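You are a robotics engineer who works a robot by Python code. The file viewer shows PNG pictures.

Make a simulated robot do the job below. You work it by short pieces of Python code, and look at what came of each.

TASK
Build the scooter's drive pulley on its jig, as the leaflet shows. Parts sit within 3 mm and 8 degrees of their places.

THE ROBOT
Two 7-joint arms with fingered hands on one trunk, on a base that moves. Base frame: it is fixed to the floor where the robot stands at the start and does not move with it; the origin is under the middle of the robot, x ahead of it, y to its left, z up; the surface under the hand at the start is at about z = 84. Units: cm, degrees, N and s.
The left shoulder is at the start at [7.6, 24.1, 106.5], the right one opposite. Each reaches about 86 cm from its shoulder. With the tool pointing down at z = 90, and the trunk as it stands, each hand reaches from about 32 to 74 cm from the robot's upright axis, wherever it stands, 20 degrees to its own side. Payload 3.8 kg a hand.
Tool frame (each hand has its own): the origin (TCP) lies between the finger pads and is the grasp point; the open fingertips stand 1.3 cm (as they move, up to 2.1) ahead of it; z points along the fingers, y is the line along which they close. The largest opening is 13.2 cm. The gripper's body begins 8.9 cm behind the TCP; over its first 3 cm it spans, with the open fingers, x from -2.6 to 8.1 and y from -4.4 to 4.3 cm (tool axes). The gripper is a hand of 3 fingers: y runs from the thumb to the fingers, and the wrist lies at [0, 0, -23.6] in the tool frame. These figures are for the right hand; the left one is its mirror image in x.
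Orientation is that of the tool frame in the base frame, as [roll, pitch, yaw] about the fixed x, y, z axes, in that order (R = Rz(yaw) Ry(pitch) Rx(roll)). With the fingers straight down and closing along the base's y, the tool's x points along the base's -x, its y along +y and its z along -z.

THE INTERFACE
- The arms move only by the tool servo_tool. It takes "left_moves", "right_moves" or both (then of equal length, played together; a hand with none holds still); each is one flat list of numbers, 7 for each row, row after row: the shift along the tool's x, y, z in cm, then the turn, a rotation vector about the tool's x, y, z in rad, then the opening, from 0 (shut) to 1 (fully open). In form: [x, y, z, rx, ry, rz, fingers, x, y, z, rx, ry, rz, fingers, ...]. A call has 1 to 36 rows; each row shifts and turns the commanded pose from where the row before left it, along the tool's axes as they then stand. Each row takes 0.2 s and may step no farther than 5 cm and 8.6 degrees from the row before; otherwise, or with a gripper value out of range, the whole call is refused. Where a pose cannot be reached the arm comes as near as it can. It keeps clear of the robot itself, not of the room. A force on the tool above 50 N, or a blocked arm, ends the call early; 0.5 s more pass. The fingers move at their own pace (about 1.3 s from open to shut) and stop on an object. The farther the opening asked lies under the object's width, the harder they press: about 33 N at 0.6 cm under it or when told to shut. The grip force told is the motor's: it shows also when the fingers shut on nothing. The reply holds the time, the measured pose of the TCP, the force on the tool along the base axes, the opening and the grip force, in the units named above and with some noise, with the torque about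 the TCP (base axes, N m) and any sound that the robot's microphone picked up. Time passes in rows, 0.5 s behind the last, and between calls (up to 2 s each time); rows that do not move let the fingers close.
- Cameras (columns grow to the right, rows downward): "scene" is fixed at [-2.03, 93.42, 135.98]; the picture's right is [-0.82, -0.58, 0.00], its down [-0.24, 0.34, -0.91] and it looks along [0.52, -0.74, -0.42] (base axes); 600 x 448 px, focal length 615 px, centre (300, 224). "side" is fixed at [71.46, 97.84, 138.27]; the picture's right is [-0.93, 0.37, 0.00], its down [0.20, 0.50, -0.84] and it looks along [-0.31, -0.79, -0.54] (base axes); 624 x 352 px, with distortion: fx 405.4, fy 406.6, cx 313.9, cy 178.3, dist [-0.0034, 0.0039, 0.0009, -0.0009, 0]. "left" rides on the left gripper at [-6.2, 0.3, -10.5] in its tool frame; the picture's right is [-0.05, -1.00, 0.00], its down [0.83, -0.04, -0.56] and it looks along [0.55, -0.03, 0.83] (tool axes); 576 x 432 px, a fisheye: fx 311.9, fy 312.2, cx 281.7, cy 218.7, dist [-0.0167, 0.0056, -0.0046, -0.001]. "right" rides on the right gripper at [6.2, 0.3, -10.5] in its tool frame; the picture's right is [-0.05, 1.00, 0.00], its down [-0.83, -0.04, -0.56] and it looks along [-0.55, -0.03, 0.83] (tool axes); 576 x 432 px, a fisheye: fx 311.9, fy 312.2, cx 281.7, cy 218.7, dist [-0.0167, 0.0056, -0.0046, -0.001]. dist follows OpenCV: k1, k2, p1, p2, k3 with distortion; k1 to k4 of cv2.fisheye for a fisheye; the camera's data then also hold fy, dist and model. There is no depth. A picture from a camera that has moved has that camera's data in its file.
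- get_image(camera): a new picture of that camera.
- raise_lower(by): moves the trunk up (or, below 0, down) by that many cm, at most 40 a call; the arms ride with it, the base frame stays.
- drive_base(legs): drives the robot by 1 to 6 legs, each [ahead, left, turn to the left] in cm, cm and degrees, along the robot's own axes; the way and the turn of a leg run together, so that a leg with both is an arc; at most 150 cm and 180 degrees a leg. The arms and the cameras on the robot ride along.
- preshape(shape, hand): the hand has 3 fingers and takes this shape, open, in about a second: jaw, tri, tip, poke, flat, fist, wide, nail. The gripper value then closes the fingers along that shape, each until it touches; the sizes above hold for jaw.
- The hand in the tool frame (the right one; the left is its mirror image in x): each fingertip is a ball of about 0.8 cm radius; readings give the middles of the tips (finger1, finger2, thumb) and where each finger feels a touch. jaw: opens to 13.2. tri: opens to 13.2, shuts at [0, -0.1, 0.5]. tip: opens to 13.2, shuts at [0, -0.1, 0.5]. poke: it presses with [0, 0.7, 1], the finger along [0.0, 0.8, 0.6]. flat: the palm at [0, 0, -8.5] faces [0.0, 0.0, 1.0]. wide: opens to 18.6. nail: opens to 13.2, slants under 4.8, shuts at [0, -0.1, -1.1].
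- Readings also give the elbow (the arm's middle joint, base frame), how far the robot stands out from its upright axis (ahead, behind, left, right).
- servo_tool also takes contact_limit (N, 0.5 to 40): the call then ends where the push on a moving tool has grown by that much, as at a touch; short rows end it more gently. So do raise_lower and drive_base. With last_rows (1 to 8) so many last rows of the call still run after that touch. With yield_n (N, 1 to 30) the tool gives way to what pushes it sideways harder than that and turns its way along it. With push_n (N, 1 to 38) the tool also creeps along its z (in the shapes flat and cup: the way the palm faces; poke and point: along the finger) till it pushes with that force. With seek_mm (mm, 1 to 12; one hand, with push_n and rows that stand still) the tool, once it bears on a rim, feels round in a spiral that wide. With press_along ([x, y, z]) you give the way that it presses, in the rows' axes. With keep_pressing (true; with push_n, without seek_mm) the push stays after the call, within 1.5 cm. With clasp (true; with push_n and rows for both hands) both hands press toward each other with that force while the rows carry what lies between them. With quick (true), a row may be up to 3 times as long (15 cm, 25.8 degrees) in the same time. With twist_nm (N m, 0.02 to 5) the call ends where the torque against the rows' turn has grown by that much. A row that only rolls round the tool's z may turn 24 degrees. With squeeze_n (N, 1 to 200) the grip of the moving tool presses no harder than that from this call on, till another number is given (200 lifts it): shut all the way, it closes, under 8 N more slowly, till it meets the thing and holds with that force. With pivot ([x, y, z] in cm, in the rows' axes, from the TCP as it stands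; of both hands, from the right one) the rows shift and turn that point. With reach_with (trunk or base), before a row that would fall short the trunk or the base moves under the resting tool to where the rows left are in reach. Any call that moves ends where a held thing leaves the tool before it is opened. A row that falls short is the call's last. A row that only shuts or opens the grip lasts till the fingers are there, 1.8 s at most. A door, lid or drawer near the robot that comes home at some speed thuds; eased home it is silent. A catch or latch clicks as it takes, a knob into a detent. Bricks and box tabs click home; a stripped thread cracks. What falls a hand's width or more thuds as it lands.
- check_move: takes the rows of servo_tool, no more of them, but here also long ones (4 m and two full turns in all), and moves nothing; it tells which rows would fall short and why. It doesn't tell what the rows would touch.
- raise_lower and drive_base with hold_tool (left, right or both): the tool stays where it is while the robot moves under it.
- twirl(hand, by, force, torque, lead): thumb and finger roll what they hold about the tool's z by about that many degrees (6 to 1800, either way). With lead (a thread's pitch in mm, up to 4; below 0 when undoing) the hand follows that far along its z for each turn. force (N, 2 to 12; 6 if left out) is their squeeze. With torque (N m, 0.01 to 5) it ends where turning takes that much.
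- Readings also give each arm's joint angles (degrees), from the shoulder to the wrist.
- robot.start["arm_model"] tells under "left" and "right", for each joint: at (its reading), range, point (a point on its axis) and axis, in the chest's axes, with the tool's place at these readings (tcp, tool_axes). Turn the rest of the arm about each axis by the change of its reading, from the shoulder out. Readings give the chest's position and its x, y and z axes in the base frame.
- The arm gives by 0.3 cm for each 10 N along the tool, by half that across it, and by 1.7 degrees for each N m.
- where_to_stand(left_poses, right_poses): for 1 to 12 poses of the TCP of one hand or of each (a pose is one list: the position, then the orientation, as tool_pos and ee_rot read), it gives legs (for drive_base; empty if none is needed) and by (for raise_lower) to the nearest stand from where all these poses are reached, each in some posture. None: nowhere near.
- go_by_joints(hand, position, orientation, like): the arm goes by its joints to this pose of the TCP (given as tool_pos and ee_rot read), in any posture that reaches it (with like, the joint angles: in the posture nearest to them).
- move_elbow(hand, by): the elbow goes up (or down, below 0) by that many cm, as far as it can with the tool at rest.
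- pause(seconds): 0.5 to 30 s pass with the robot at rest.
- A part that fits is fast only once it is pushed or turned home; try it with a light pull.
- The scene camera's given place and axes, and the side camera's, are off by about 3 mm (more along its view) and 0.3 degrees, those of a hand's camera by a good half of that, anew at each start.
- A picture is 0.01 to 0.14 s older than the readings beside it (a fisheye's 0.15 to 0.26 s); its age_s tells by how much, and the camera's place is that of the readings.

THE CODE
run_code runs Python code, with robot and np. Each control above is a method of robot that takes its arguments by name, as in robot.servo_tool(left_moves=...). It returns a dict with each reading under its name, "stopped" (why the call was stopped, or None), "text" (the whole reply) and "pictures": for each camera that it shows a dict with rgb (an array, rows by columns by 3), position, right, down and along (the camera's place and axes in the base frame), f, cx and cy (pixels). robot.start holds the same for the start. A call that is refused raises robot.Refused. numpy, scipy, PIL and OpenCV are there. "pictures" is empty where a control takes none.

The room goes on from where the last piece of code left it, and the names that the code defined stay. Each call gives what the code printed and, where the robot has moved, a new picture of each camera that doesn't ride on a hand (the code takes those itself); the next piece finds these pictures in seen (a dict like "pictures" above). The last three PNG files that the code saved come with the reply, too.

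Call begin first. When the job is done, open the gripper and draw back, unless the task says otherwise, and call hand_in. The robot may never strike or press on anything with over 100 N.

Request:
begin()

```text
The code runs in /workdir/runs/start0.
time: 0.0
left_tool_pos: [33.75, 51.68, 118.68]
left_ee_rot: [-180.0, 0.1, -180.0]
left_contact_force: [0.6, -0.1, 0.9]
left_moment: [0.03, -0.01, 0.06]
left_width: 13.16
left_finger_force: 0.0
left_shape: jaw
left_fingertips: [[-1.25, 7.45, 0.51], [1.22, 7.33, 0.5], [-0.04, -7.56, 0.39]]
left_joint angles: [50.8, 136.8, -10.5, 76.6, -49.9, 113.7, -94.1]
left_elbow: [7.44, 47.61, 128.62]
right_tool_pos: [37.15, 1.85, 107.65]
right_ee_rot: [180.0, 0.1, 180.0]
right_contact_force: [0.0, -0.1, -0.6]
right_moment: [0.01, 0.0, 0.03]
right_width: 13.18
right_finger_force: 0.0
right_shape: jaw
right_fingertips: [[1.31, 7.43, 0.56], [-1.1, 7.38, 0.51], [0.03, -7.52, 0.36]]
right_joint angles: [127.7, 35.0, -48.7, 100.6, 110.7, -115.2, 11.8]
right_elbow: [39.87, -24.45, 117.67]
trunk travel left (down, up): [-37.5, 10.7]
robot x, y, heading: [-0.2, -0.09, 0.1]
stands out: [46.3, 28.0, 60.0, 31.4]
chest position: [4.09, -0.05, 107.38]
chest axes: [[0.8929, 0.0, -0.4503], [0.0, 1.0, 0.0], [0.4503, 0.0, 0.8929]]
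at 0 s; pictures: scene, side
```

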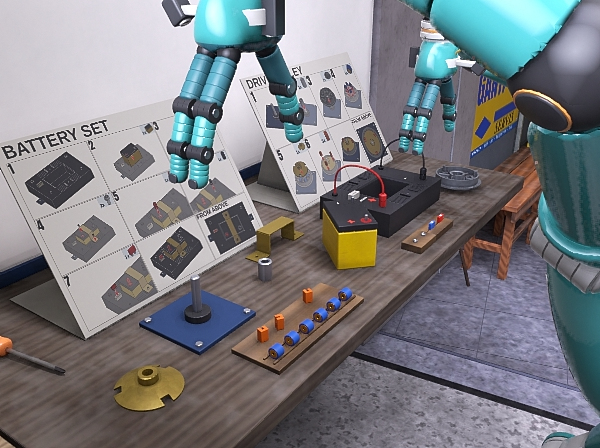

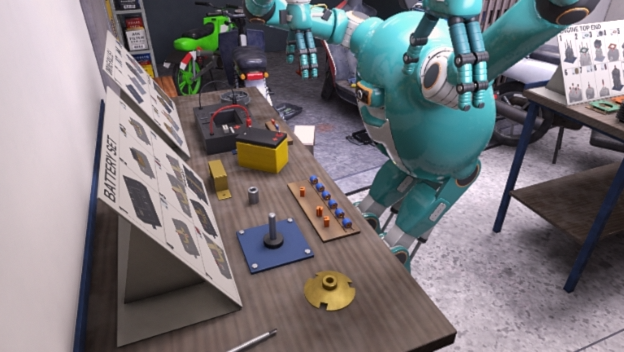

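```python
from PIL import Image
import cv2, json
def save(p,name,scale=1):
    im=Image.fromarray(p['rgb'] if isinstance(p,dict) else p)
    if scale!=1: im=im.resize((int(im.width*scale),int(im.height*scale)),Image.LANCZOS)
    im.save(name)
for c in ['left','right']:
    r=robot.get_image(camera=c)
    p=r['pictures'][c]
    print({k:v for k,v in p.items() if k!='rgb'})
    save(p,c+'.png',1.5)
p=robot.start['pictures']['scene']
print({k:v for k,v in p.items() if k!='rgb'})
save(p,'scene.png',2)
print(robot.start['arm_model'])
print(robot.start.keys())
```

```text
{'position': array([ 40.02,  52.01, 129.17]), 'right': array([ 5.010e-02, -9.988e-01,  8.000e-04]), 'down': array([-0.8313, -0.0412,  0.5544]), 'along': array([-0.5537, -0.0285, -0.8323]), 'f': 311.9, 'cx': 281.7, 'cy': 218.7, 'fy': 312.2, 'dist': array([-0.0167,  0.0056, -0.0046, -0.001 ]), 'model': 'fisheye', 'age_s': 0.231}
{'position': array([ 31.06,   2.32, 118.13]), 'right': array([5.140e-02, 9.987e-01, 6.000e-04]), 'down': array([ 0.8291, -0.043 ,  0.5575]), 'along': array([ 0.5568, -0.0282, -0.8302]), 'f': 311.9, 'cx': 281.7, 'cy': 218.7, 'fy': 312.2, 'dist': array([-0.0167,  0.0056, -0.0046, -0.001 ]), 'model': 'fisheye', 'age_s': 0.217}
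{'position': array([ -2.03,  93.42, 135.98]), 'right': array([-0.8164, -0.5775,  0.    ]), 'down': array([-0.2434,  0.344 , -0.9069]), 'along': array([ 0.5238, -0.7404, -0.4214]), 'f': 615.4, 'cx': 300.0, 'cy': 224.0, 'age_s': 0.031}
{'left': {'at': [50.81, 136.76, -10.48, 76.57, -49.86, 113.67, -94.08], 'range': [[-66.0, 170.0], [-23.0, 147.0], [-147.0, 147.0], [2.0, 144.0], [-164.0, 164.0], [-115.0, 115.0], [-172.0, 172.0]], 'point': [[2.0, 17.39, 0.0], [3.58, 24.07, 0.72], [-0.12, 31.21, 6.08], [-6.55, 47.56, 20.56], [-2.11, 50.38, 29.03], [10.73, 51.69, 44.62], [13.21, 51.69, 39.7]], 'axis': [[0.0, -0.9553, -0.2955], [0.6319, -0.229, 0.7404], [0.3824, -0.7388, -0.5549], [0.5479, 0.6649, -0.5076], [-0.6349, -0.0646, -0.7699], [-0.0633, 0.9975, -0.0316], [-0.4504, -0.0003, 0.8928]], 'slides': [False, False, False, False, False, False, False], 'tcp': [21.38, 51.69, 23.51], 'tool_axes': [[-0.8928, 0.0004, -0.4504], [0.0003, 1.0, 0.0005], [0.4504, 0.0003, -0.8928]]}, 'right': {'at': [127.69, 34.98, -48.66, 100.6, 110.7, -115.17, 11.78], 'range': [[-66.0, 170.0], [-23.0, 147.0], [-147.0, 147.0], [2.0, 144.0], [-164.0, 164.0], [-115.0, 115.0], [-172.0, 172.0]], 'point': [[2.0, -17.39, 0.0], [3.61, -23.32, 3.14], [10.9, -24.48, 9.39], [27.25, -24.58, 25.23], [25.92, -16.02, 30.16], [18.69, 1.91, 36.14], [21.18, 1.91, 31.24]], 'axis': [[0.0, -0.9553, 0.2955], [0.6114, -0.2339, -0.756], [0.7535, -0.1198, 0.6464], [-0.6187, -0.4617, 0.6356], [-0.3571, 0.886, 0.2959], [0.8733, 0.2043, 0.4423], [0.4519, 0.0001, -0.8921]], 'slides': [False, False, False, False, False, False, False], 'tcp': [29.37, 1.92, 15.06], 'tool_axes': [[-0.8921, -0.0002, -0.4519], [-0.0002, 1.0, 0.0], [0.4519, 0.0001, -0.8921]]}}
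dict_keys(['stopped', 'text', 'time', 'left_tool_pos', 'left_ee_rot', 'left_contact_force', 'left_moment', 'left_width', 'left_finger_force', 'left_shape', 'left_fingertips', 'left_joint angles', 'left_elbow', 'right_tool_pos', 'right_ee_rot', 'right_contact_force', 'right_moment', 'right_width', 'right_finger_force', 'right_shape', 'right_fingertips', 'right_joint angles', 'right_elbow', 'trunk travel left (down, up)', 'robot x, y, heading', 'stands out', 'chest position', 'chest axes', 'pictures', 'arm_model'])
at 0 s; pictures: left.png, right.png, scene.png
```

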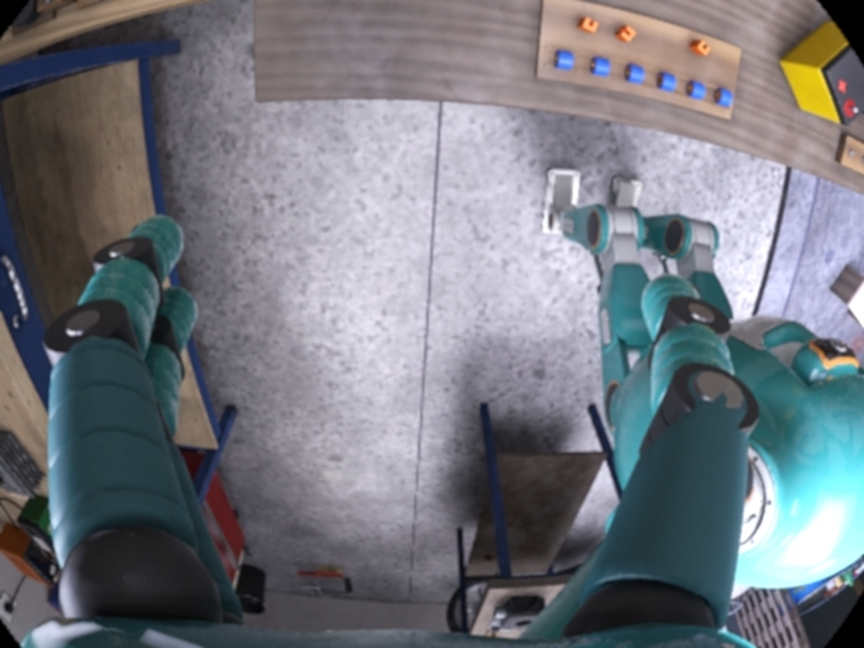

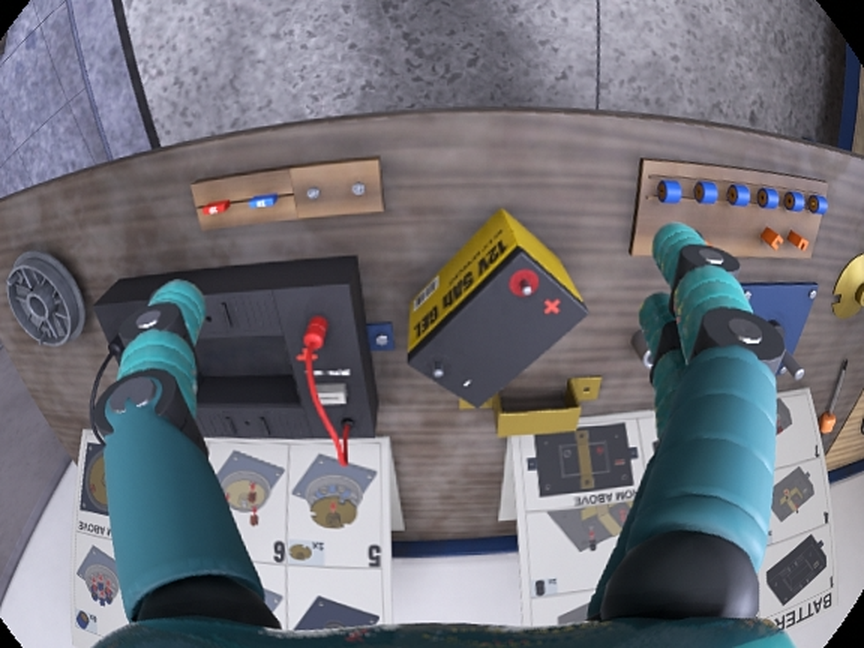

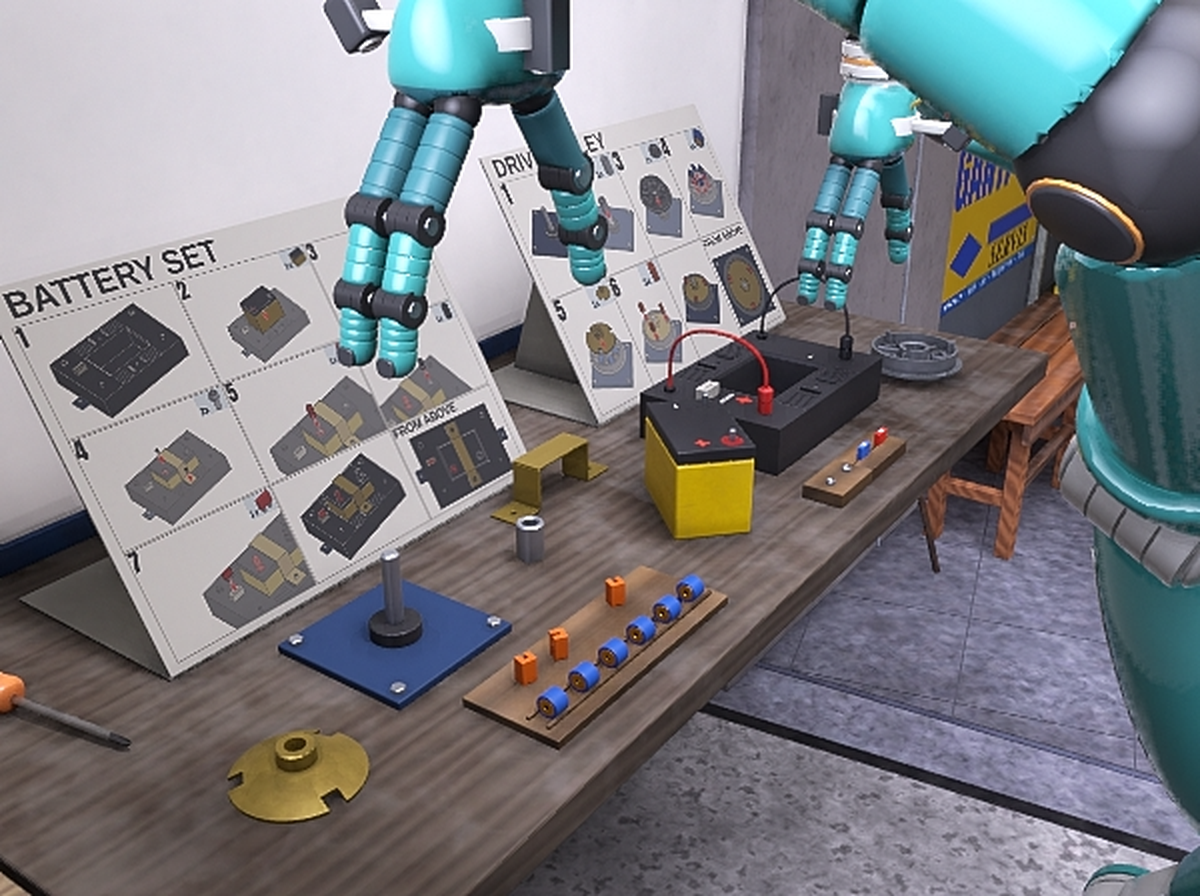

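```python
from scipy.spatial.transform import Rotation as Rot
def Rm(e): return Rot.from_euler('xyz',e,degrees=True).as_matrix()
def eul(R): return Rot.from_matrix(R).as_euler('xyz',degrees=True)
def ray(p,u,v):
    fx=p['f']; fy=p.get('fy',fx)
    K=np.array([[fx,0,p['cx']],[0,fy,p['cy']],[0,0,1.]])
    pt=np.array([[[u,v]]],float)
    if p.get('model')=='fisheye':
        xd=(u-p['cx'])/fx; yd=(v-p['cy'])/fy
        td=np.hypot(xd,yd); t=td; k=p['dist']
        for _ in range(20):
            t=td/(1+k[0]*t**2+k[1]*t**4+k[2]*t**6+k[3]*t**8)
        d=np.array([np.sin(t)*xd/max(td,1e-9),np.sin(t)*yd/max(td,1e-9),np.cos(t)])
    elif 'dist' in p:
        x,y=cv2.undistortPoints(pt,K,np.array(p['dist'],float))[0,0]; d=np.array([x,y,1])
    else: d=np.array([(u-p['cx'])/fx,(v-p['cy'])/fy,1])
    w=d[0]*np.array(p['right'])+d[1]*np.array(p['down'])+d[2]*np.array(p['along'])
    return np.array(p['position'],float),w/np.linalg.norm(w)
def onz(p,u,v,z):
    o,d=ray(p,u,v); return o+d*(z-o[2])/d[2]
def proj(p,X):
    X=np.atleast_2d(np.array(X,float))-p['position']
    x=X@p['right'];y=X@p['down'];z=X@p['along']
    fx=p['f']; fy=p.get('fy',fx)
    if p.get('model')=='fisheye':
        r=np.hypot(x,y); t=np.arctan2(r,z); k=p['dist']
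        td=t*(1+k[0]*t**2+k[1]*t**4+k[2]*t**6+k[3]*t**8)
        a=td*x/np.maximum(r,1e-9); b=td*y/np.maximum(r,1e-9)
    else:
        a=x/z;b=y/z
        if 'dist' in p:
            k1,k2,p1,p2,k3=p['dist']; r2=a*a+b*b; s=1+k1*r2+k2*r2**2+k3*r2**3
            a,b=a*s+2*p1*a*b+p2*(r2+2*a*a), b*s+p1*(r2+2*b*b)+2*p2*a*b
    return np.stack([fx*a+p['cx'],fy*b+p['cy']],1)
def tri(*obs):
    A=np.zeros((3,3));b=np.zeros(3);rs=[]
    for p,u,v in obs:
        o,d=ray(p,u,v); M=np.eye(3)-np.outer(d,d); A+=M;b+=M@o;rs.append((o,M))
    X=np.linalg.solve(A,b)
    return X.round(2),[round(float(np.linalg.norm(M@(X-o))),2) for o,M in rs]
def pic(c): return robot.get_image(camera=c)['pictures'][c]
P0={c:pic(c) for c in ['left','right','scene','side']}
S=P0['scene'];D=P0['side'];Rr=P0['right'];L=P0['left']
print('post top',tri((S,195.5,277),(D,272,214)))
print('spacer top',tri((S,265,261.5),(D,253,189),(Rr,428,232)))
print('ramp top',tri((S,148,373),(D,330,280)))
print('housing',tri((S,459,176),(Rr,30,200)))
print('jig corners',tri((S,199.5,353),(D,314,254)),tri((S,139,323.5),(D,249,272)),tri((S,255.5,314),(D,291,219)))
print('leaflet bottom left',tri((S,299,212),(Rr,260,291)))
print('leaflet',onz(S,299,212,84),onz(Rr,55,287,84))
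print('roller1',tri((S,276,351),(D,346,224),(L,376,40)))
print('roller6',tri((S,345,294),(D,314,180),(L,482,64),(Rr,445,128)))
save(D,'side.png',2)
```

```text
post top (array([56.22, 37.63, 90.84]), [0.26, 0.26])
spacer top (array([56.02, 21.34, 86.24]), [0.27, 0.4, 0.26])
ramp top (array([50.52, 52.65, 85.63]), [0.28, 0.28])
housing (array([ 46.53, -38.33,  85.55]), [0.8, 0.8])
jig corners (array([50.01, 43.88, 83.75]), [0.38, 0.38]) (array([62.78, 43.62, 83.5 ]), [0.35, 0.35]) (array([50.4 , 31.11, 83.15]), [0.31, 0.31])
leaflet bottom left (array([66.8 , -2.99, 84.14]), [0.49, 0.49])
leaflet [66.19319504 -2.65223079 84.        ] [ 68.3720836  -46.12263391  84.        ]
roller1 (array([40.82, 38.71, 84.69]), [0.2, 0.25, 0.18])
roller6 (array([40.97, 20.98, 85.21]), [0.58, 0.15, 0.3, 0.32])
at 0 s; pictures: side.png
```

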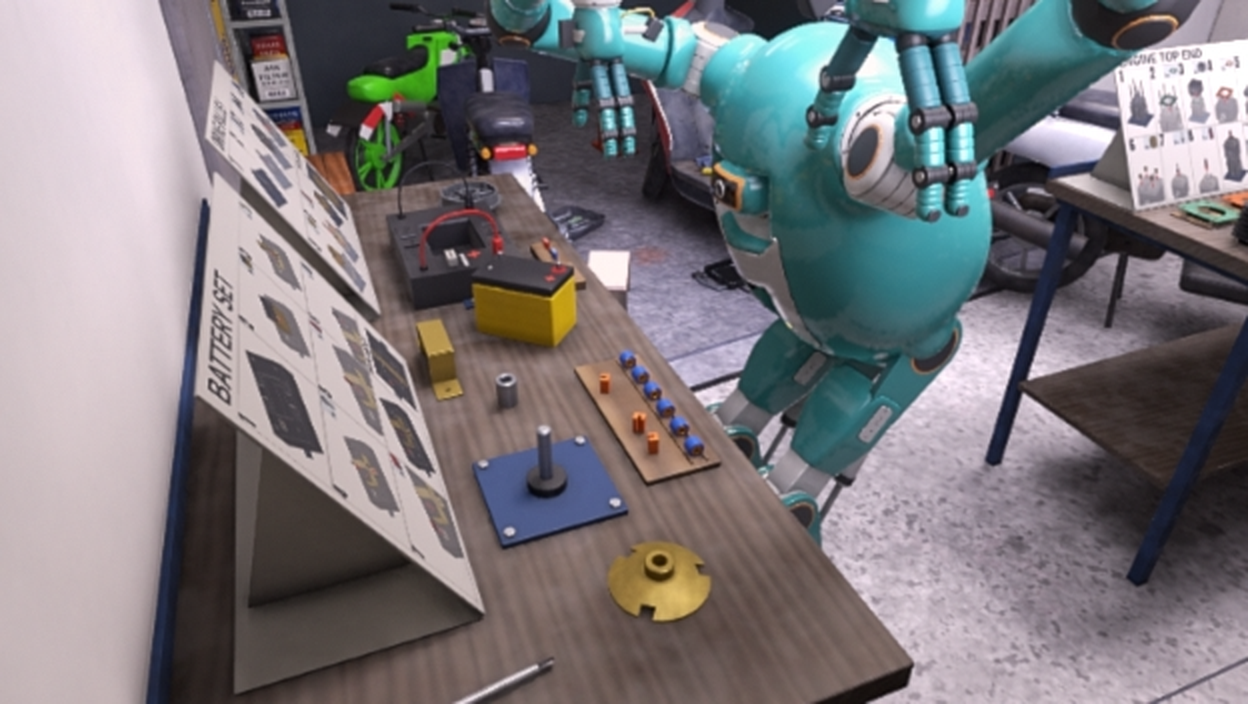

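```python
ST={'r':robot.start}
def upd(r):
    if 'right_tool_pos' in r: ST['r']=r
    return r
def pose(h):
    r=ST['r']; return np.array(r[h+'_tool_pos'],float),Rm(r[h+'_ee_rot'])
GR={'left':1.0,'right':1.0}
def mkrows(p0,R0,wps,step=4.0,rstep=7.5,g0=1.0):
    rows=[];p=p0.copy();R=R0.copy();g=g0
    for (p1,R1,g1) in wps:
        p1=p if p1 is None else np.array(p1,float); R1=R if R1 is None else R1; g1=g if g1 is None else g1
        rv=Rot.from_matrix(R.T@R1).as_rotvec()
        n=int(max(1,np.ceil(np.linalg.norm(p1-p)/step),np.ceil(np.degrees(np.linalg.norm(rv))/rstep)))
        dp=(p1-p)/n; dR=Rot.from_rotvec(rv/n).as_matrix()
        for i in range(n):
            rows.append(list(R.T@dp)+list(rv/n)+[g1]); R=R@dR
        p=p1;R=R1;g=g1
    return rows
def brief(r,h):
    print(h,'pos',r[h+'_tool_pos'],'rot',r[h+'_ee_rot'],'F',r[h+'_contact_force'],'w',r[h+'_width'],'gf',r[h+'_finger_force'],'stop',r['stopped'])
def flat(rows): return [float(x) for row in rows for x in row]
def move(h,p=None,R=None,g=None,step=4.0,rstep=7.5,wps=None,quiet=False,hold=0,**kw):
    p0,R0=pose(h)
    if wps is None: wps=[(p,R,g)]
    rows=mkrows(p0,R0,wps,step,rstep,GR[h])
    rows+= [[0,0,0,0,0,0,rows[-1][6]]]*hold
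    for i in range(0,len(rows),36):
        r=upd(robot.servo_tool(**{h+'_moves':flat(rows[i:i+36])},**kw))
        GR[h]=rows[min(i+35,len(rows)-1)][6]
        if r['stopped']: break
    if not quiet: brief(r,h)
    return r
def chk(h,p=None,R=None,wps=None):
    p0,R0=pose(h)
    if wps is None: wps=[(p,R,None)]
    rows=mkrows(p0,R0,wps,400,170,GR[h])
    r=robot.check_move(**{h+'_moves':flat(rows)})
    print(r['text'])
def Rz(a): return Rot.from_euler('z',a,degrees=True).as_matrix()
def Ry(a): return Rot.from_euler('y',a,degrees=True).as_matrix()
def Rx(a): return Rot.from_euler('x',a,degrees=True).as_matrix()
RD=np.diag([-1.,1,-1])
def down(yaw=0): return Rz(yaw)@RD
Rt=Ry(-25)@RD
print(Rt)
chk('right',[54,-22,110],Rt)
```

```text
[[-0.90630779  0.          0.42261826]
 [ 0.          1.          0.        ]
 [-0.42261826  0.         -0.90630779]]
every row is in reach
right fingertips at the last pose, as now bent (base frame): [[53.1, -14.5, 109.0], [55.3, -14.5, 110.1], [54.1, -29.4, 109.6]]
at 0 s; pictures: scene, side
```

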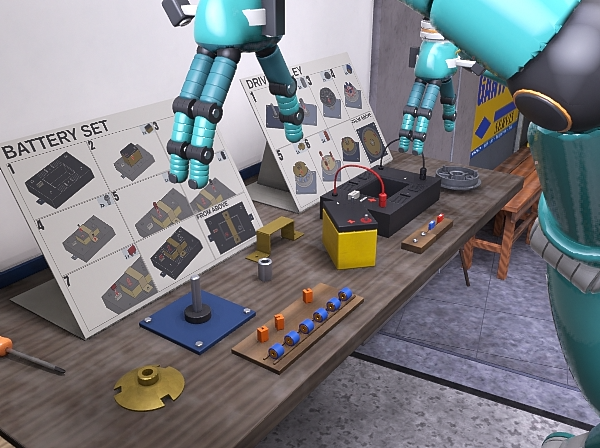

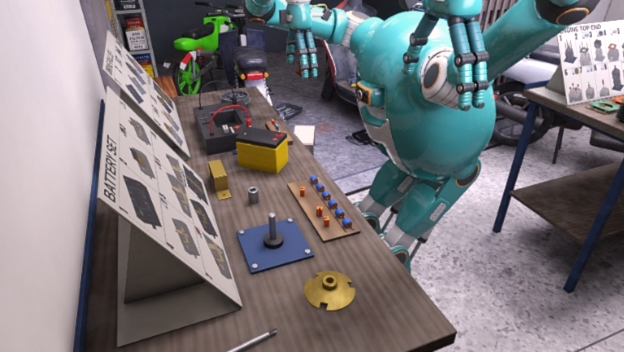

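```python
r=move('right',[54,-22,110],Rt)
def snap(h,name=None,scale=2,rot=True):
    robot.pause(seconds=0.5)
    p=pic(h); a=p['rgb']
    if rot: a=a[::-1,::-1]
    save(np.ascontiguousarray(a),name or h+'.png',scale); return p
p=snap('right')
print(r['right_joint angles'],r['right_elbow'])
```

```text
right pos [53.95, -21.93, 110.19] rot [-180.0, 25.0, -179.9] F [-0.8, 0.2, 0.2] w 13.18 gf 0.1 stop None
[131.9, 79.1, -68.2, 106.2, 95.9, -95.6, -32.1] [28.77, -45.46, 121.15]
at 3 s; pictures: scene, side, right.png
```

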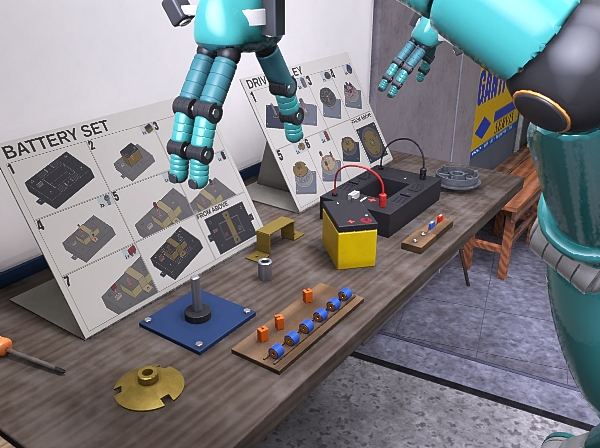

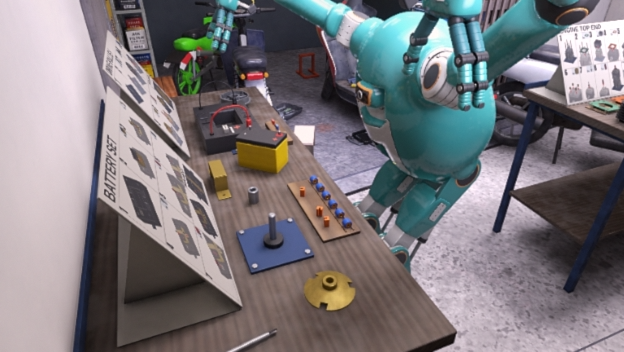

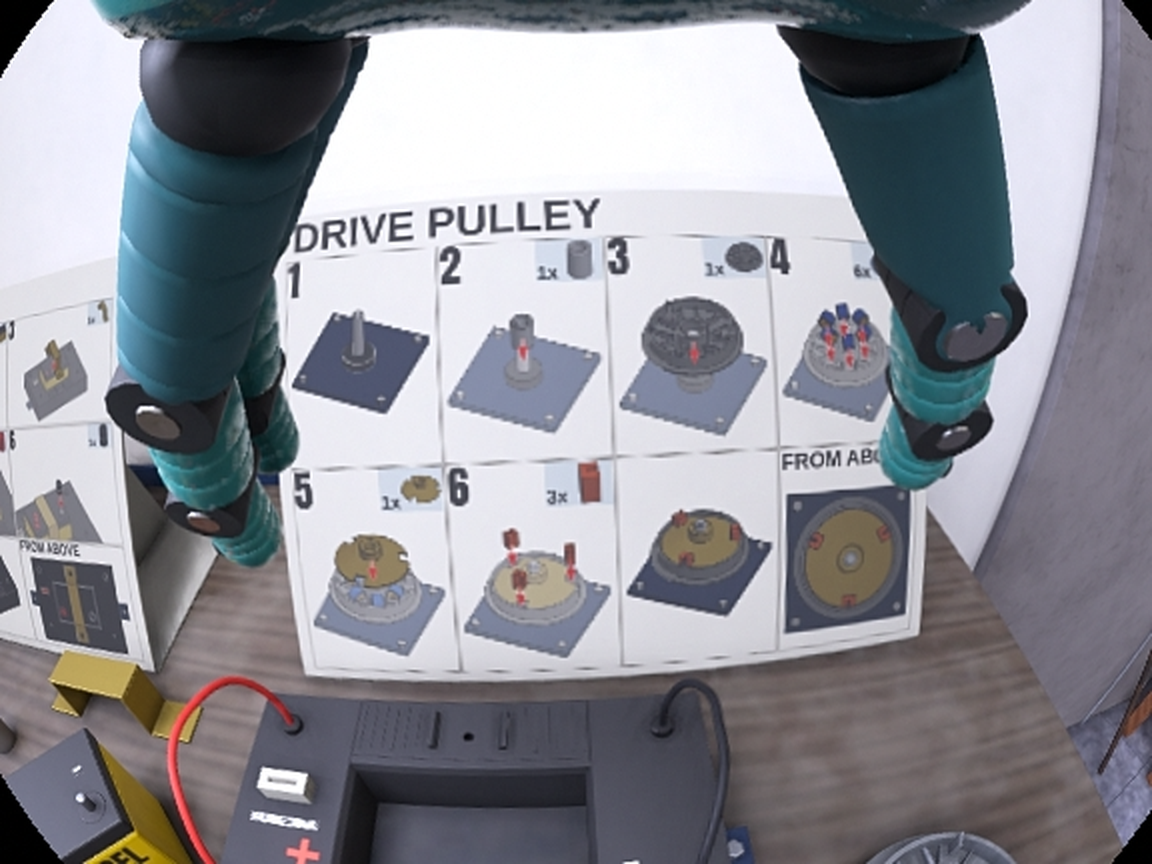

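```python
def U(p,x,y,s=2): # from rotated, scaled picture
    return (p,575-((x+0.5)/s-0.5),431-((y+0.5)/s-0.5))
S=seen['scene']
pL=p
print(tri(U(p,305,677),(S,299,212)))
print(tri(U(p,920,634),(S,392,161)))
print(tri(U(p,293,280),(S,253,97)))
print(tri(U(p,618,258),(S,308.5,81.5)))
print(tri(U(p,780,258),(S,333,74)))
print(tri(U(p,303,488),(S,280,155)))
print(tri(U(p,458,487),(S,307,145)))
```

```text
(array([66.81, -3.11, 83.92]), [0.33, 0.33])
(array([ 67.89, -46.65,  82.78]), [0.59, 0.59])
(array([ 79.37,  -4.59, 106.47]), [0.42, 0.42])
(array([ 79.32, -24.81, 106.3 ]), [0.52, 0.52])
(array([ 78.85, -34.66, 106.47]), [0.5, 0.5])
(array([72.97, -4.87, 95.04]), [0.51, 0.51])
(array([ 73.06, -14.89,  94.69]), [0.59, 0.59])
at 3 s; pictures: none, as the robot has not moved
```

```python
Rt=Ry(-27)@RD
LP=[]
def rect(p,y0,y1,s0,s1,res=40):
    # rectified leaflet view; s measured up the slope from bottom edge
    ys=np.arange(y0,y1,-1/res); ss=np.arange(s1,s0,-1/res)
    Y,Sg=np.meshgrid(ys,ss)
    X=np.stack([66.8+Sg*0.483,Y,83.7+Sg*0.876],-1).reshape(-1,3)
    uv=proj(p,X).reshape(Y.shape+(2,)).astype(np.float32)
    return cv2.remap(p['rgb'],uv[...,0],uv[...,1],cv2.INTER_CUBIC)
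chk('right',wps=[([70,-19,104],Rt,None),([70,-36,104],Rt,None)])
r=move('right',[70,-19,104.5],Rt)
p=snap('right','a.png');LP.append(p)
r=move('right',[70,-36,104.5],Rt)
p=snap('right','b.png');LP.append(p)
```

```text
every row is in reach
right fingertips at the last pose, as now bent (base frame): [[69.2, -28.6, 102.8], [71.3, -28.6, 103.9], [70.2, -43.5, 103.4]]
right pos [70.04, -19.14, 104.12] rot [179.9, 26.7, 179.9] F [-0.4, 0.4, 0.3] w 13.18 gf 0.0 stop None
right pos [69.89, -35.9, 104.53] rot [-179.8, 27.2, -179.8] F [0.5, -0.9, -0.2] w 13.18 gf 0.0 stop None
at 7 s; pictures: scene, side, a.png, b.png
```

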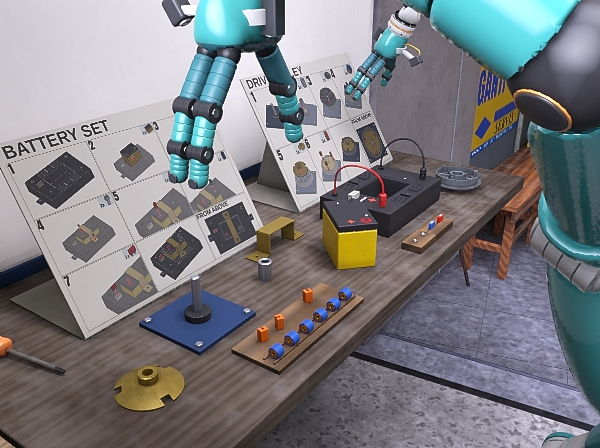

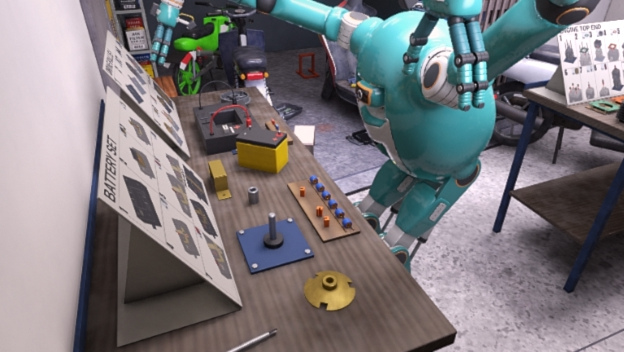

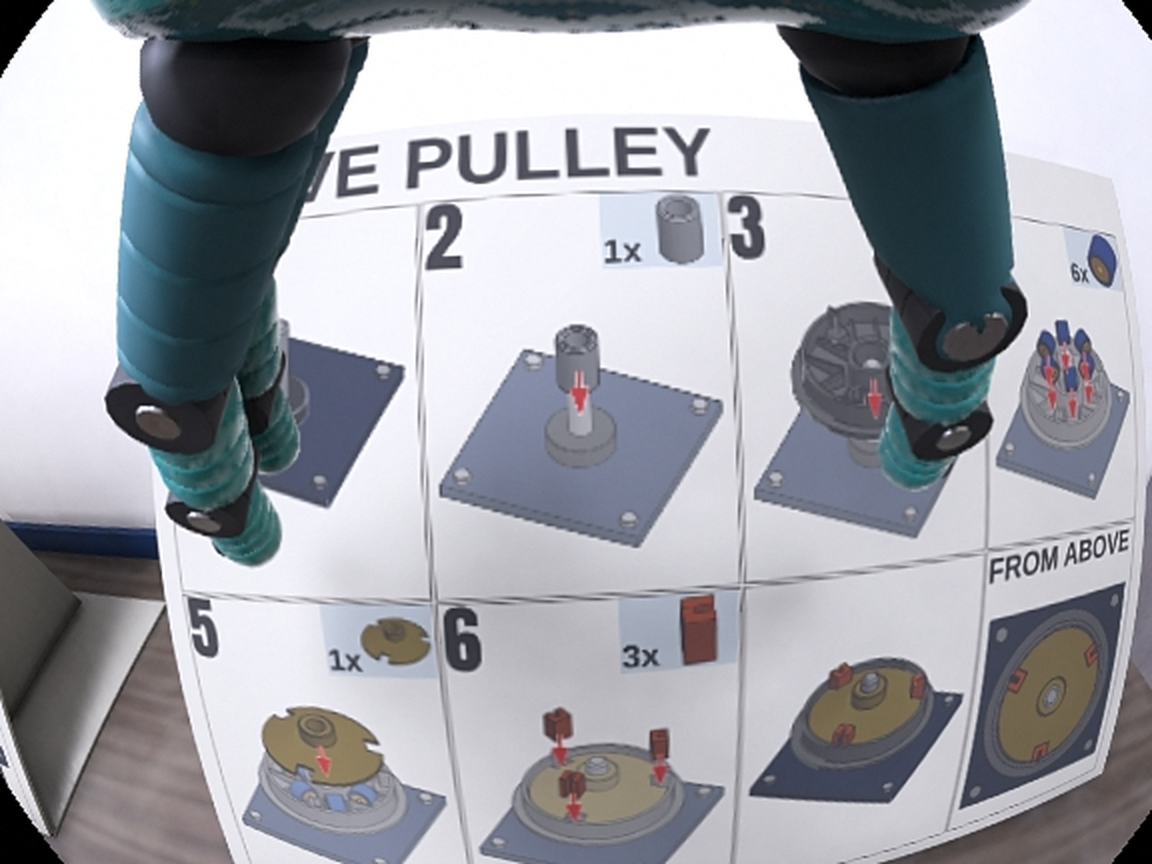

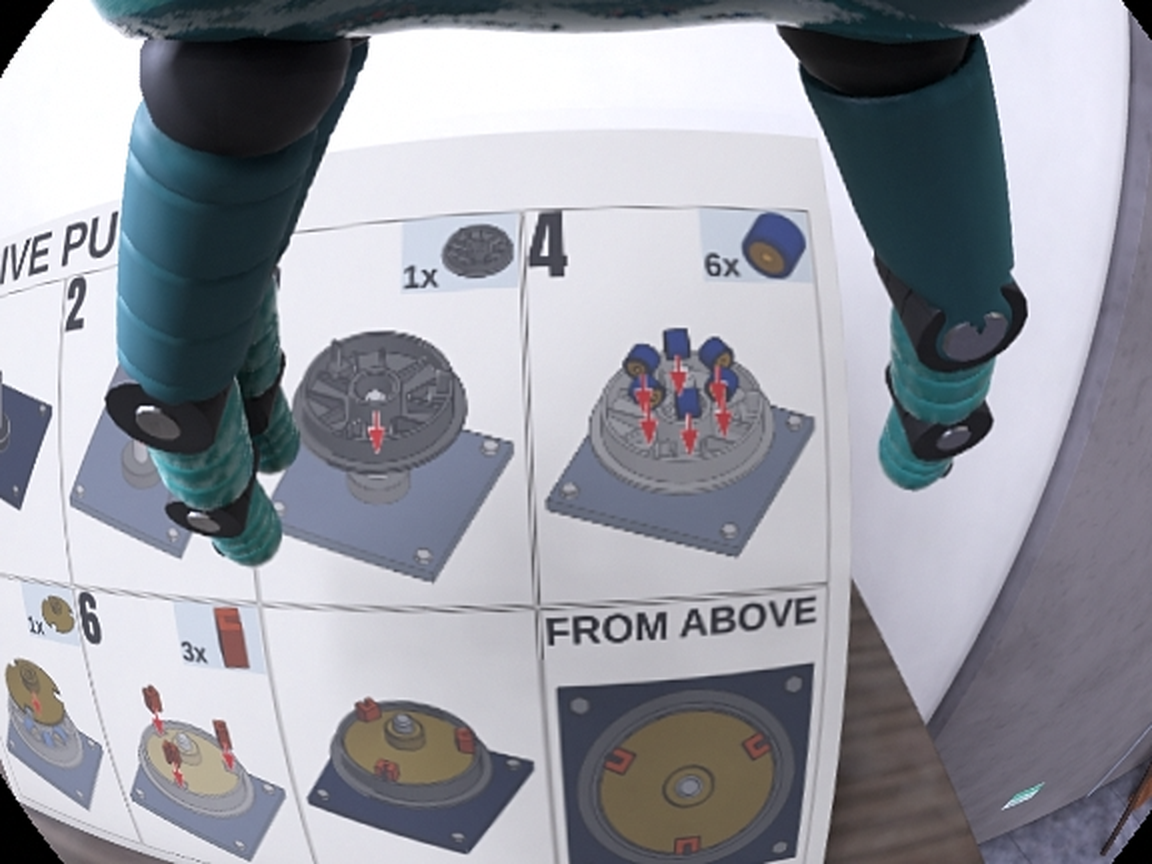

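```python
a=rect(LP[1],-24,-46,13,27,55)
save(a,'a.png')
Rt2=Ry(-5)@RD
r=move('right',[68,-36,101],Rt2)
p=snap('right','x.png');LP.append(p)
save(rect(p,-24,-47,0,14,55),'b.png')
r=move('right',wps=[([68,-36,104],None,None),([68,-16,104],None,None),([68,-16,102],None,None)])
p=snap('right','x.png');LP.append(p)
save(rect(p,-3,-26,0,14,55),'c.png')
import os; os.remove('x.png')
```

```text
right pos [68.06, -35.98, 101.18] rot [-179.9, 5.0, -180.0] F [-0.1, 0.0, -0.1] w 13.18 gf 0.0 stop None
right pos [68.08, -15.96, 102.07] rot [179.9, 5.1, 179.8] F [0.4, -0.5, -0.2] w 13.18 gf 0.1 stop None
at 10 s; pictures: scene, side, a.png, b.png, c.png
```

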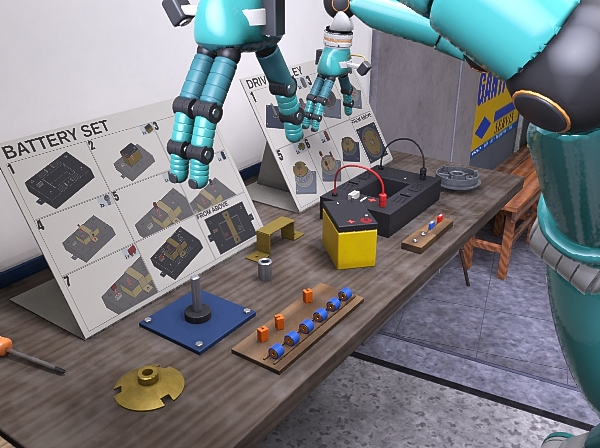

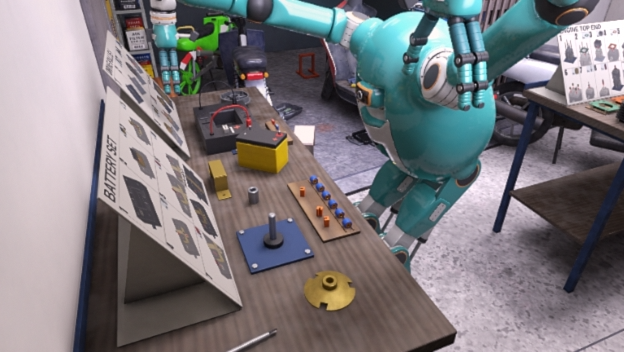

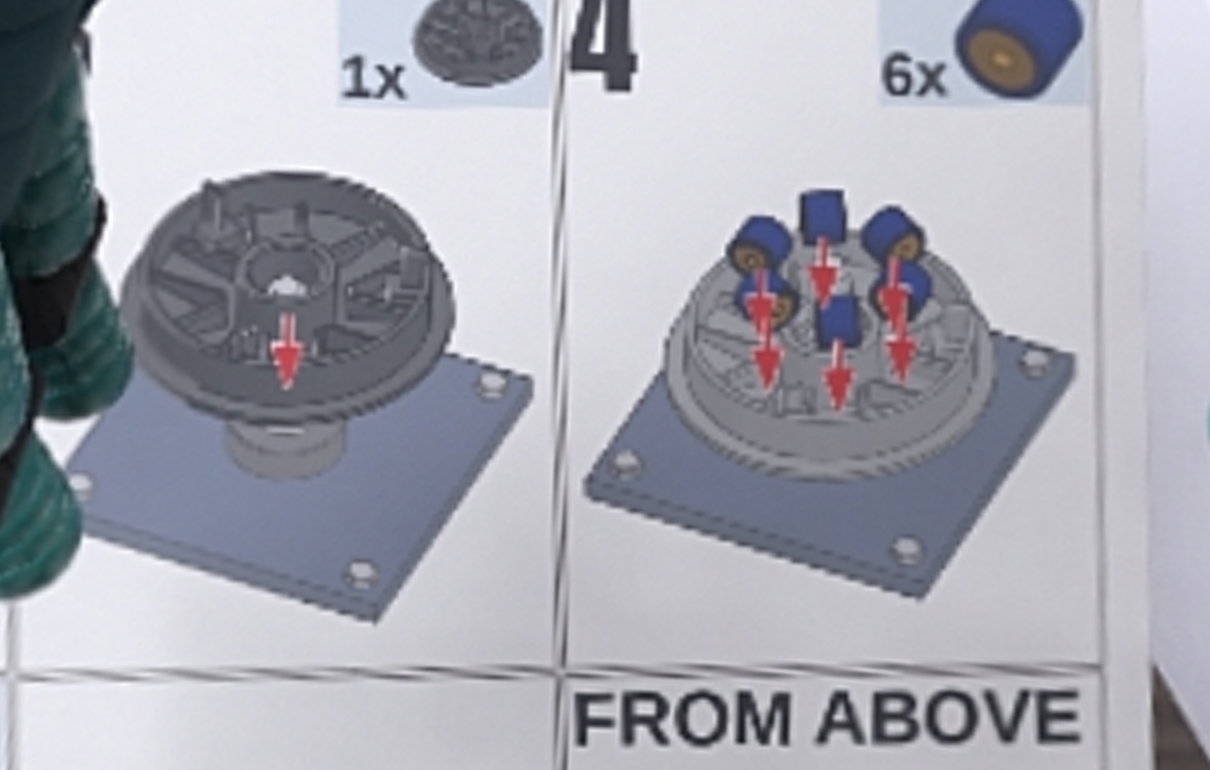

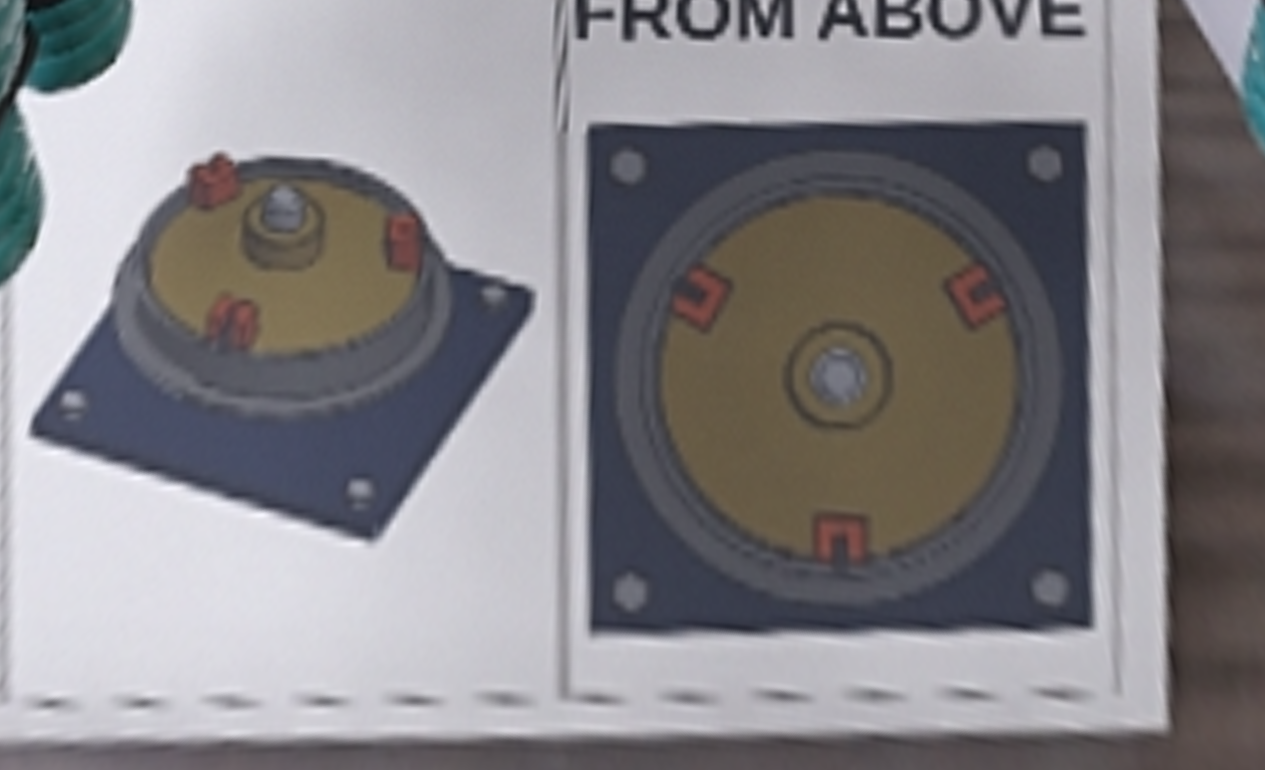

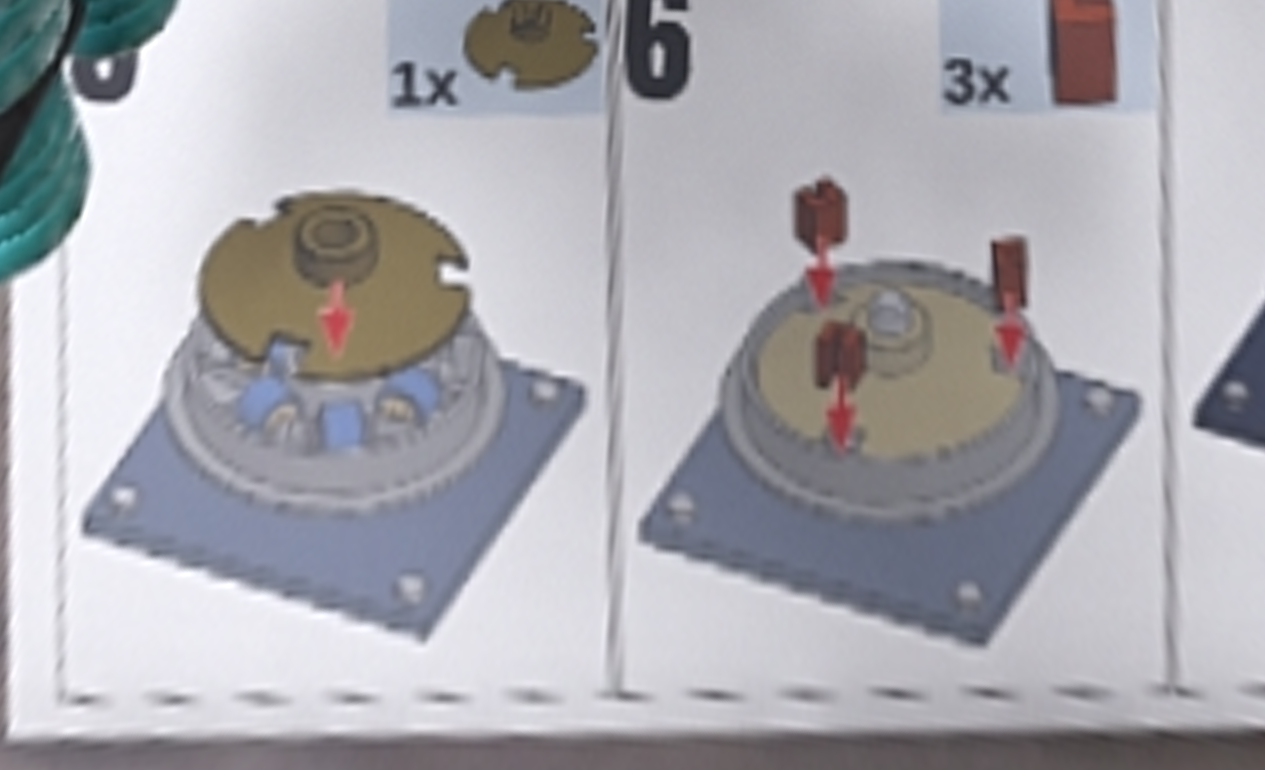

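```python
def ortho(p,c,z,half=7,res=60):
    # top view, up = +x, left = +y
    t=np.arange(half,-half,-1/res)
    Y,X=np.meshgrid(c[1]+t,c[0]+t)
    Pn=np.stack([X,Y,np.full_like(X,z)],-1).reshape(-1,3)
    uv=proj(p,Pn).reshape(X.shape+(2,)).astype(np.float32)
    return cv2.remap(p['rgb'],uv[...,0],uv[...,1],cv2.INTER_CUBIC)
Rl=Ry(25)@RD
chk('right',wps=[([62,-20,106],RD,None),([47,-38,104],RD,None),([46,-38,97],Rl,None)])
r=move('right',wps=[([62,-20,106],RD,None),([47,-38,104],RD,None),([42,-38,95],RD,None)])
p=snap('right','a.png');H1=p
print(r['right_joint angles'])
```

```text
every row is in reach
right fingertips at the last pose, as now bent (base frame): [[44.7, -30.7, 97.1], [46.9, -30.6, 96.0], [45.9, -45.6, 96.6]]
right pos [41.98, -38.14, 95.02] rot [-180.0, 0.1, 179.8] F [-0.6, 0.5, -0.1] w 13.18 gf 0.0 stop None
[109.0, 106.0, -72.2, 116.3, 107.5, -91.1, -53.1]
at 14 s; pictures: scene, side, a.png
```

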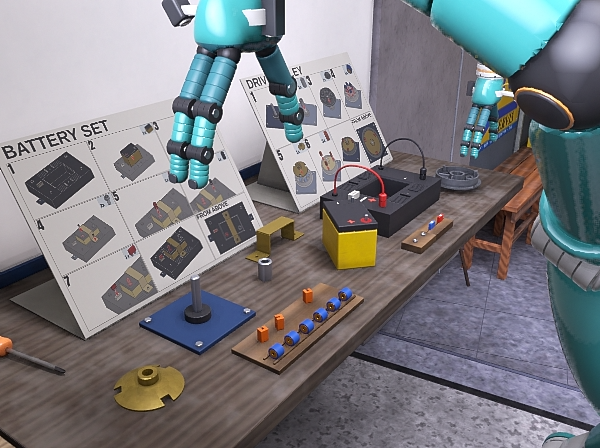

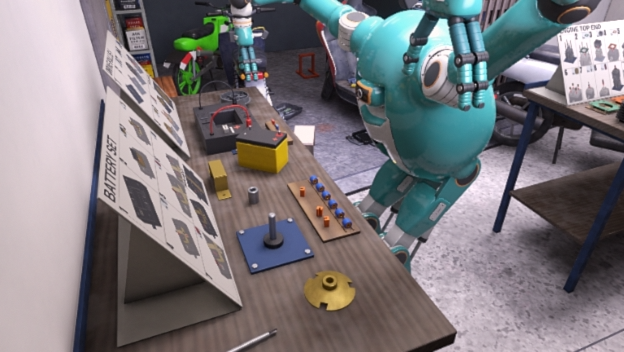

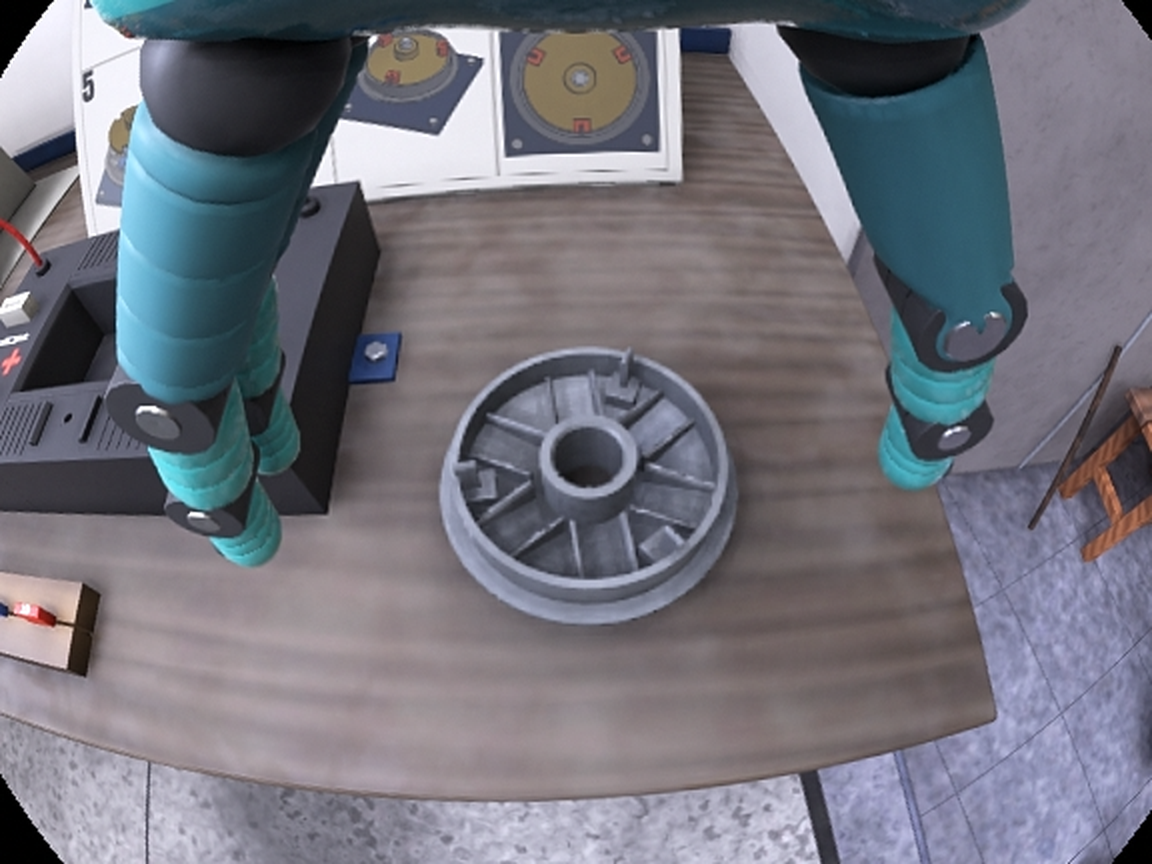

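```python
def campose(h,cam,R):
    off=np.array([6.2 if h=='right' else -6.2,0.3,-10.5])
    return np.array(cam)-R@off
Rl=Ry(30)@RD
t=campose('right',[46,-38.3,103],Rl);print(t)
chk('right',t,Rl)
r=move('right',t,Rl)
p=snap('right','a.png');H2=p
print(r['right_joint angles'])
save(ortho(p,[46.5,-38.3],86,7,70),'b.png')
```

```text
[ 46.1193575  -38.6         90.80673326]
every row is in reach
right fingertips at the last pose, as now bent (base frame): [[44.8, -31.1, 91.0], [46.9, -31.1, 89.8], [46.0, -46.0, 90.5]]
right pos [46.07, -38.48, 90.89] rot [180.0, -30.3, -179.9] F [-1.2, -0.6, -0.2] w 13.18 gf 0.2 stop None
[110.2, 79.7, -82.9, 79.0, 113.8, -113.1, -64.4]
at 16 s; pictures: scene, side, a.png, b.png
```

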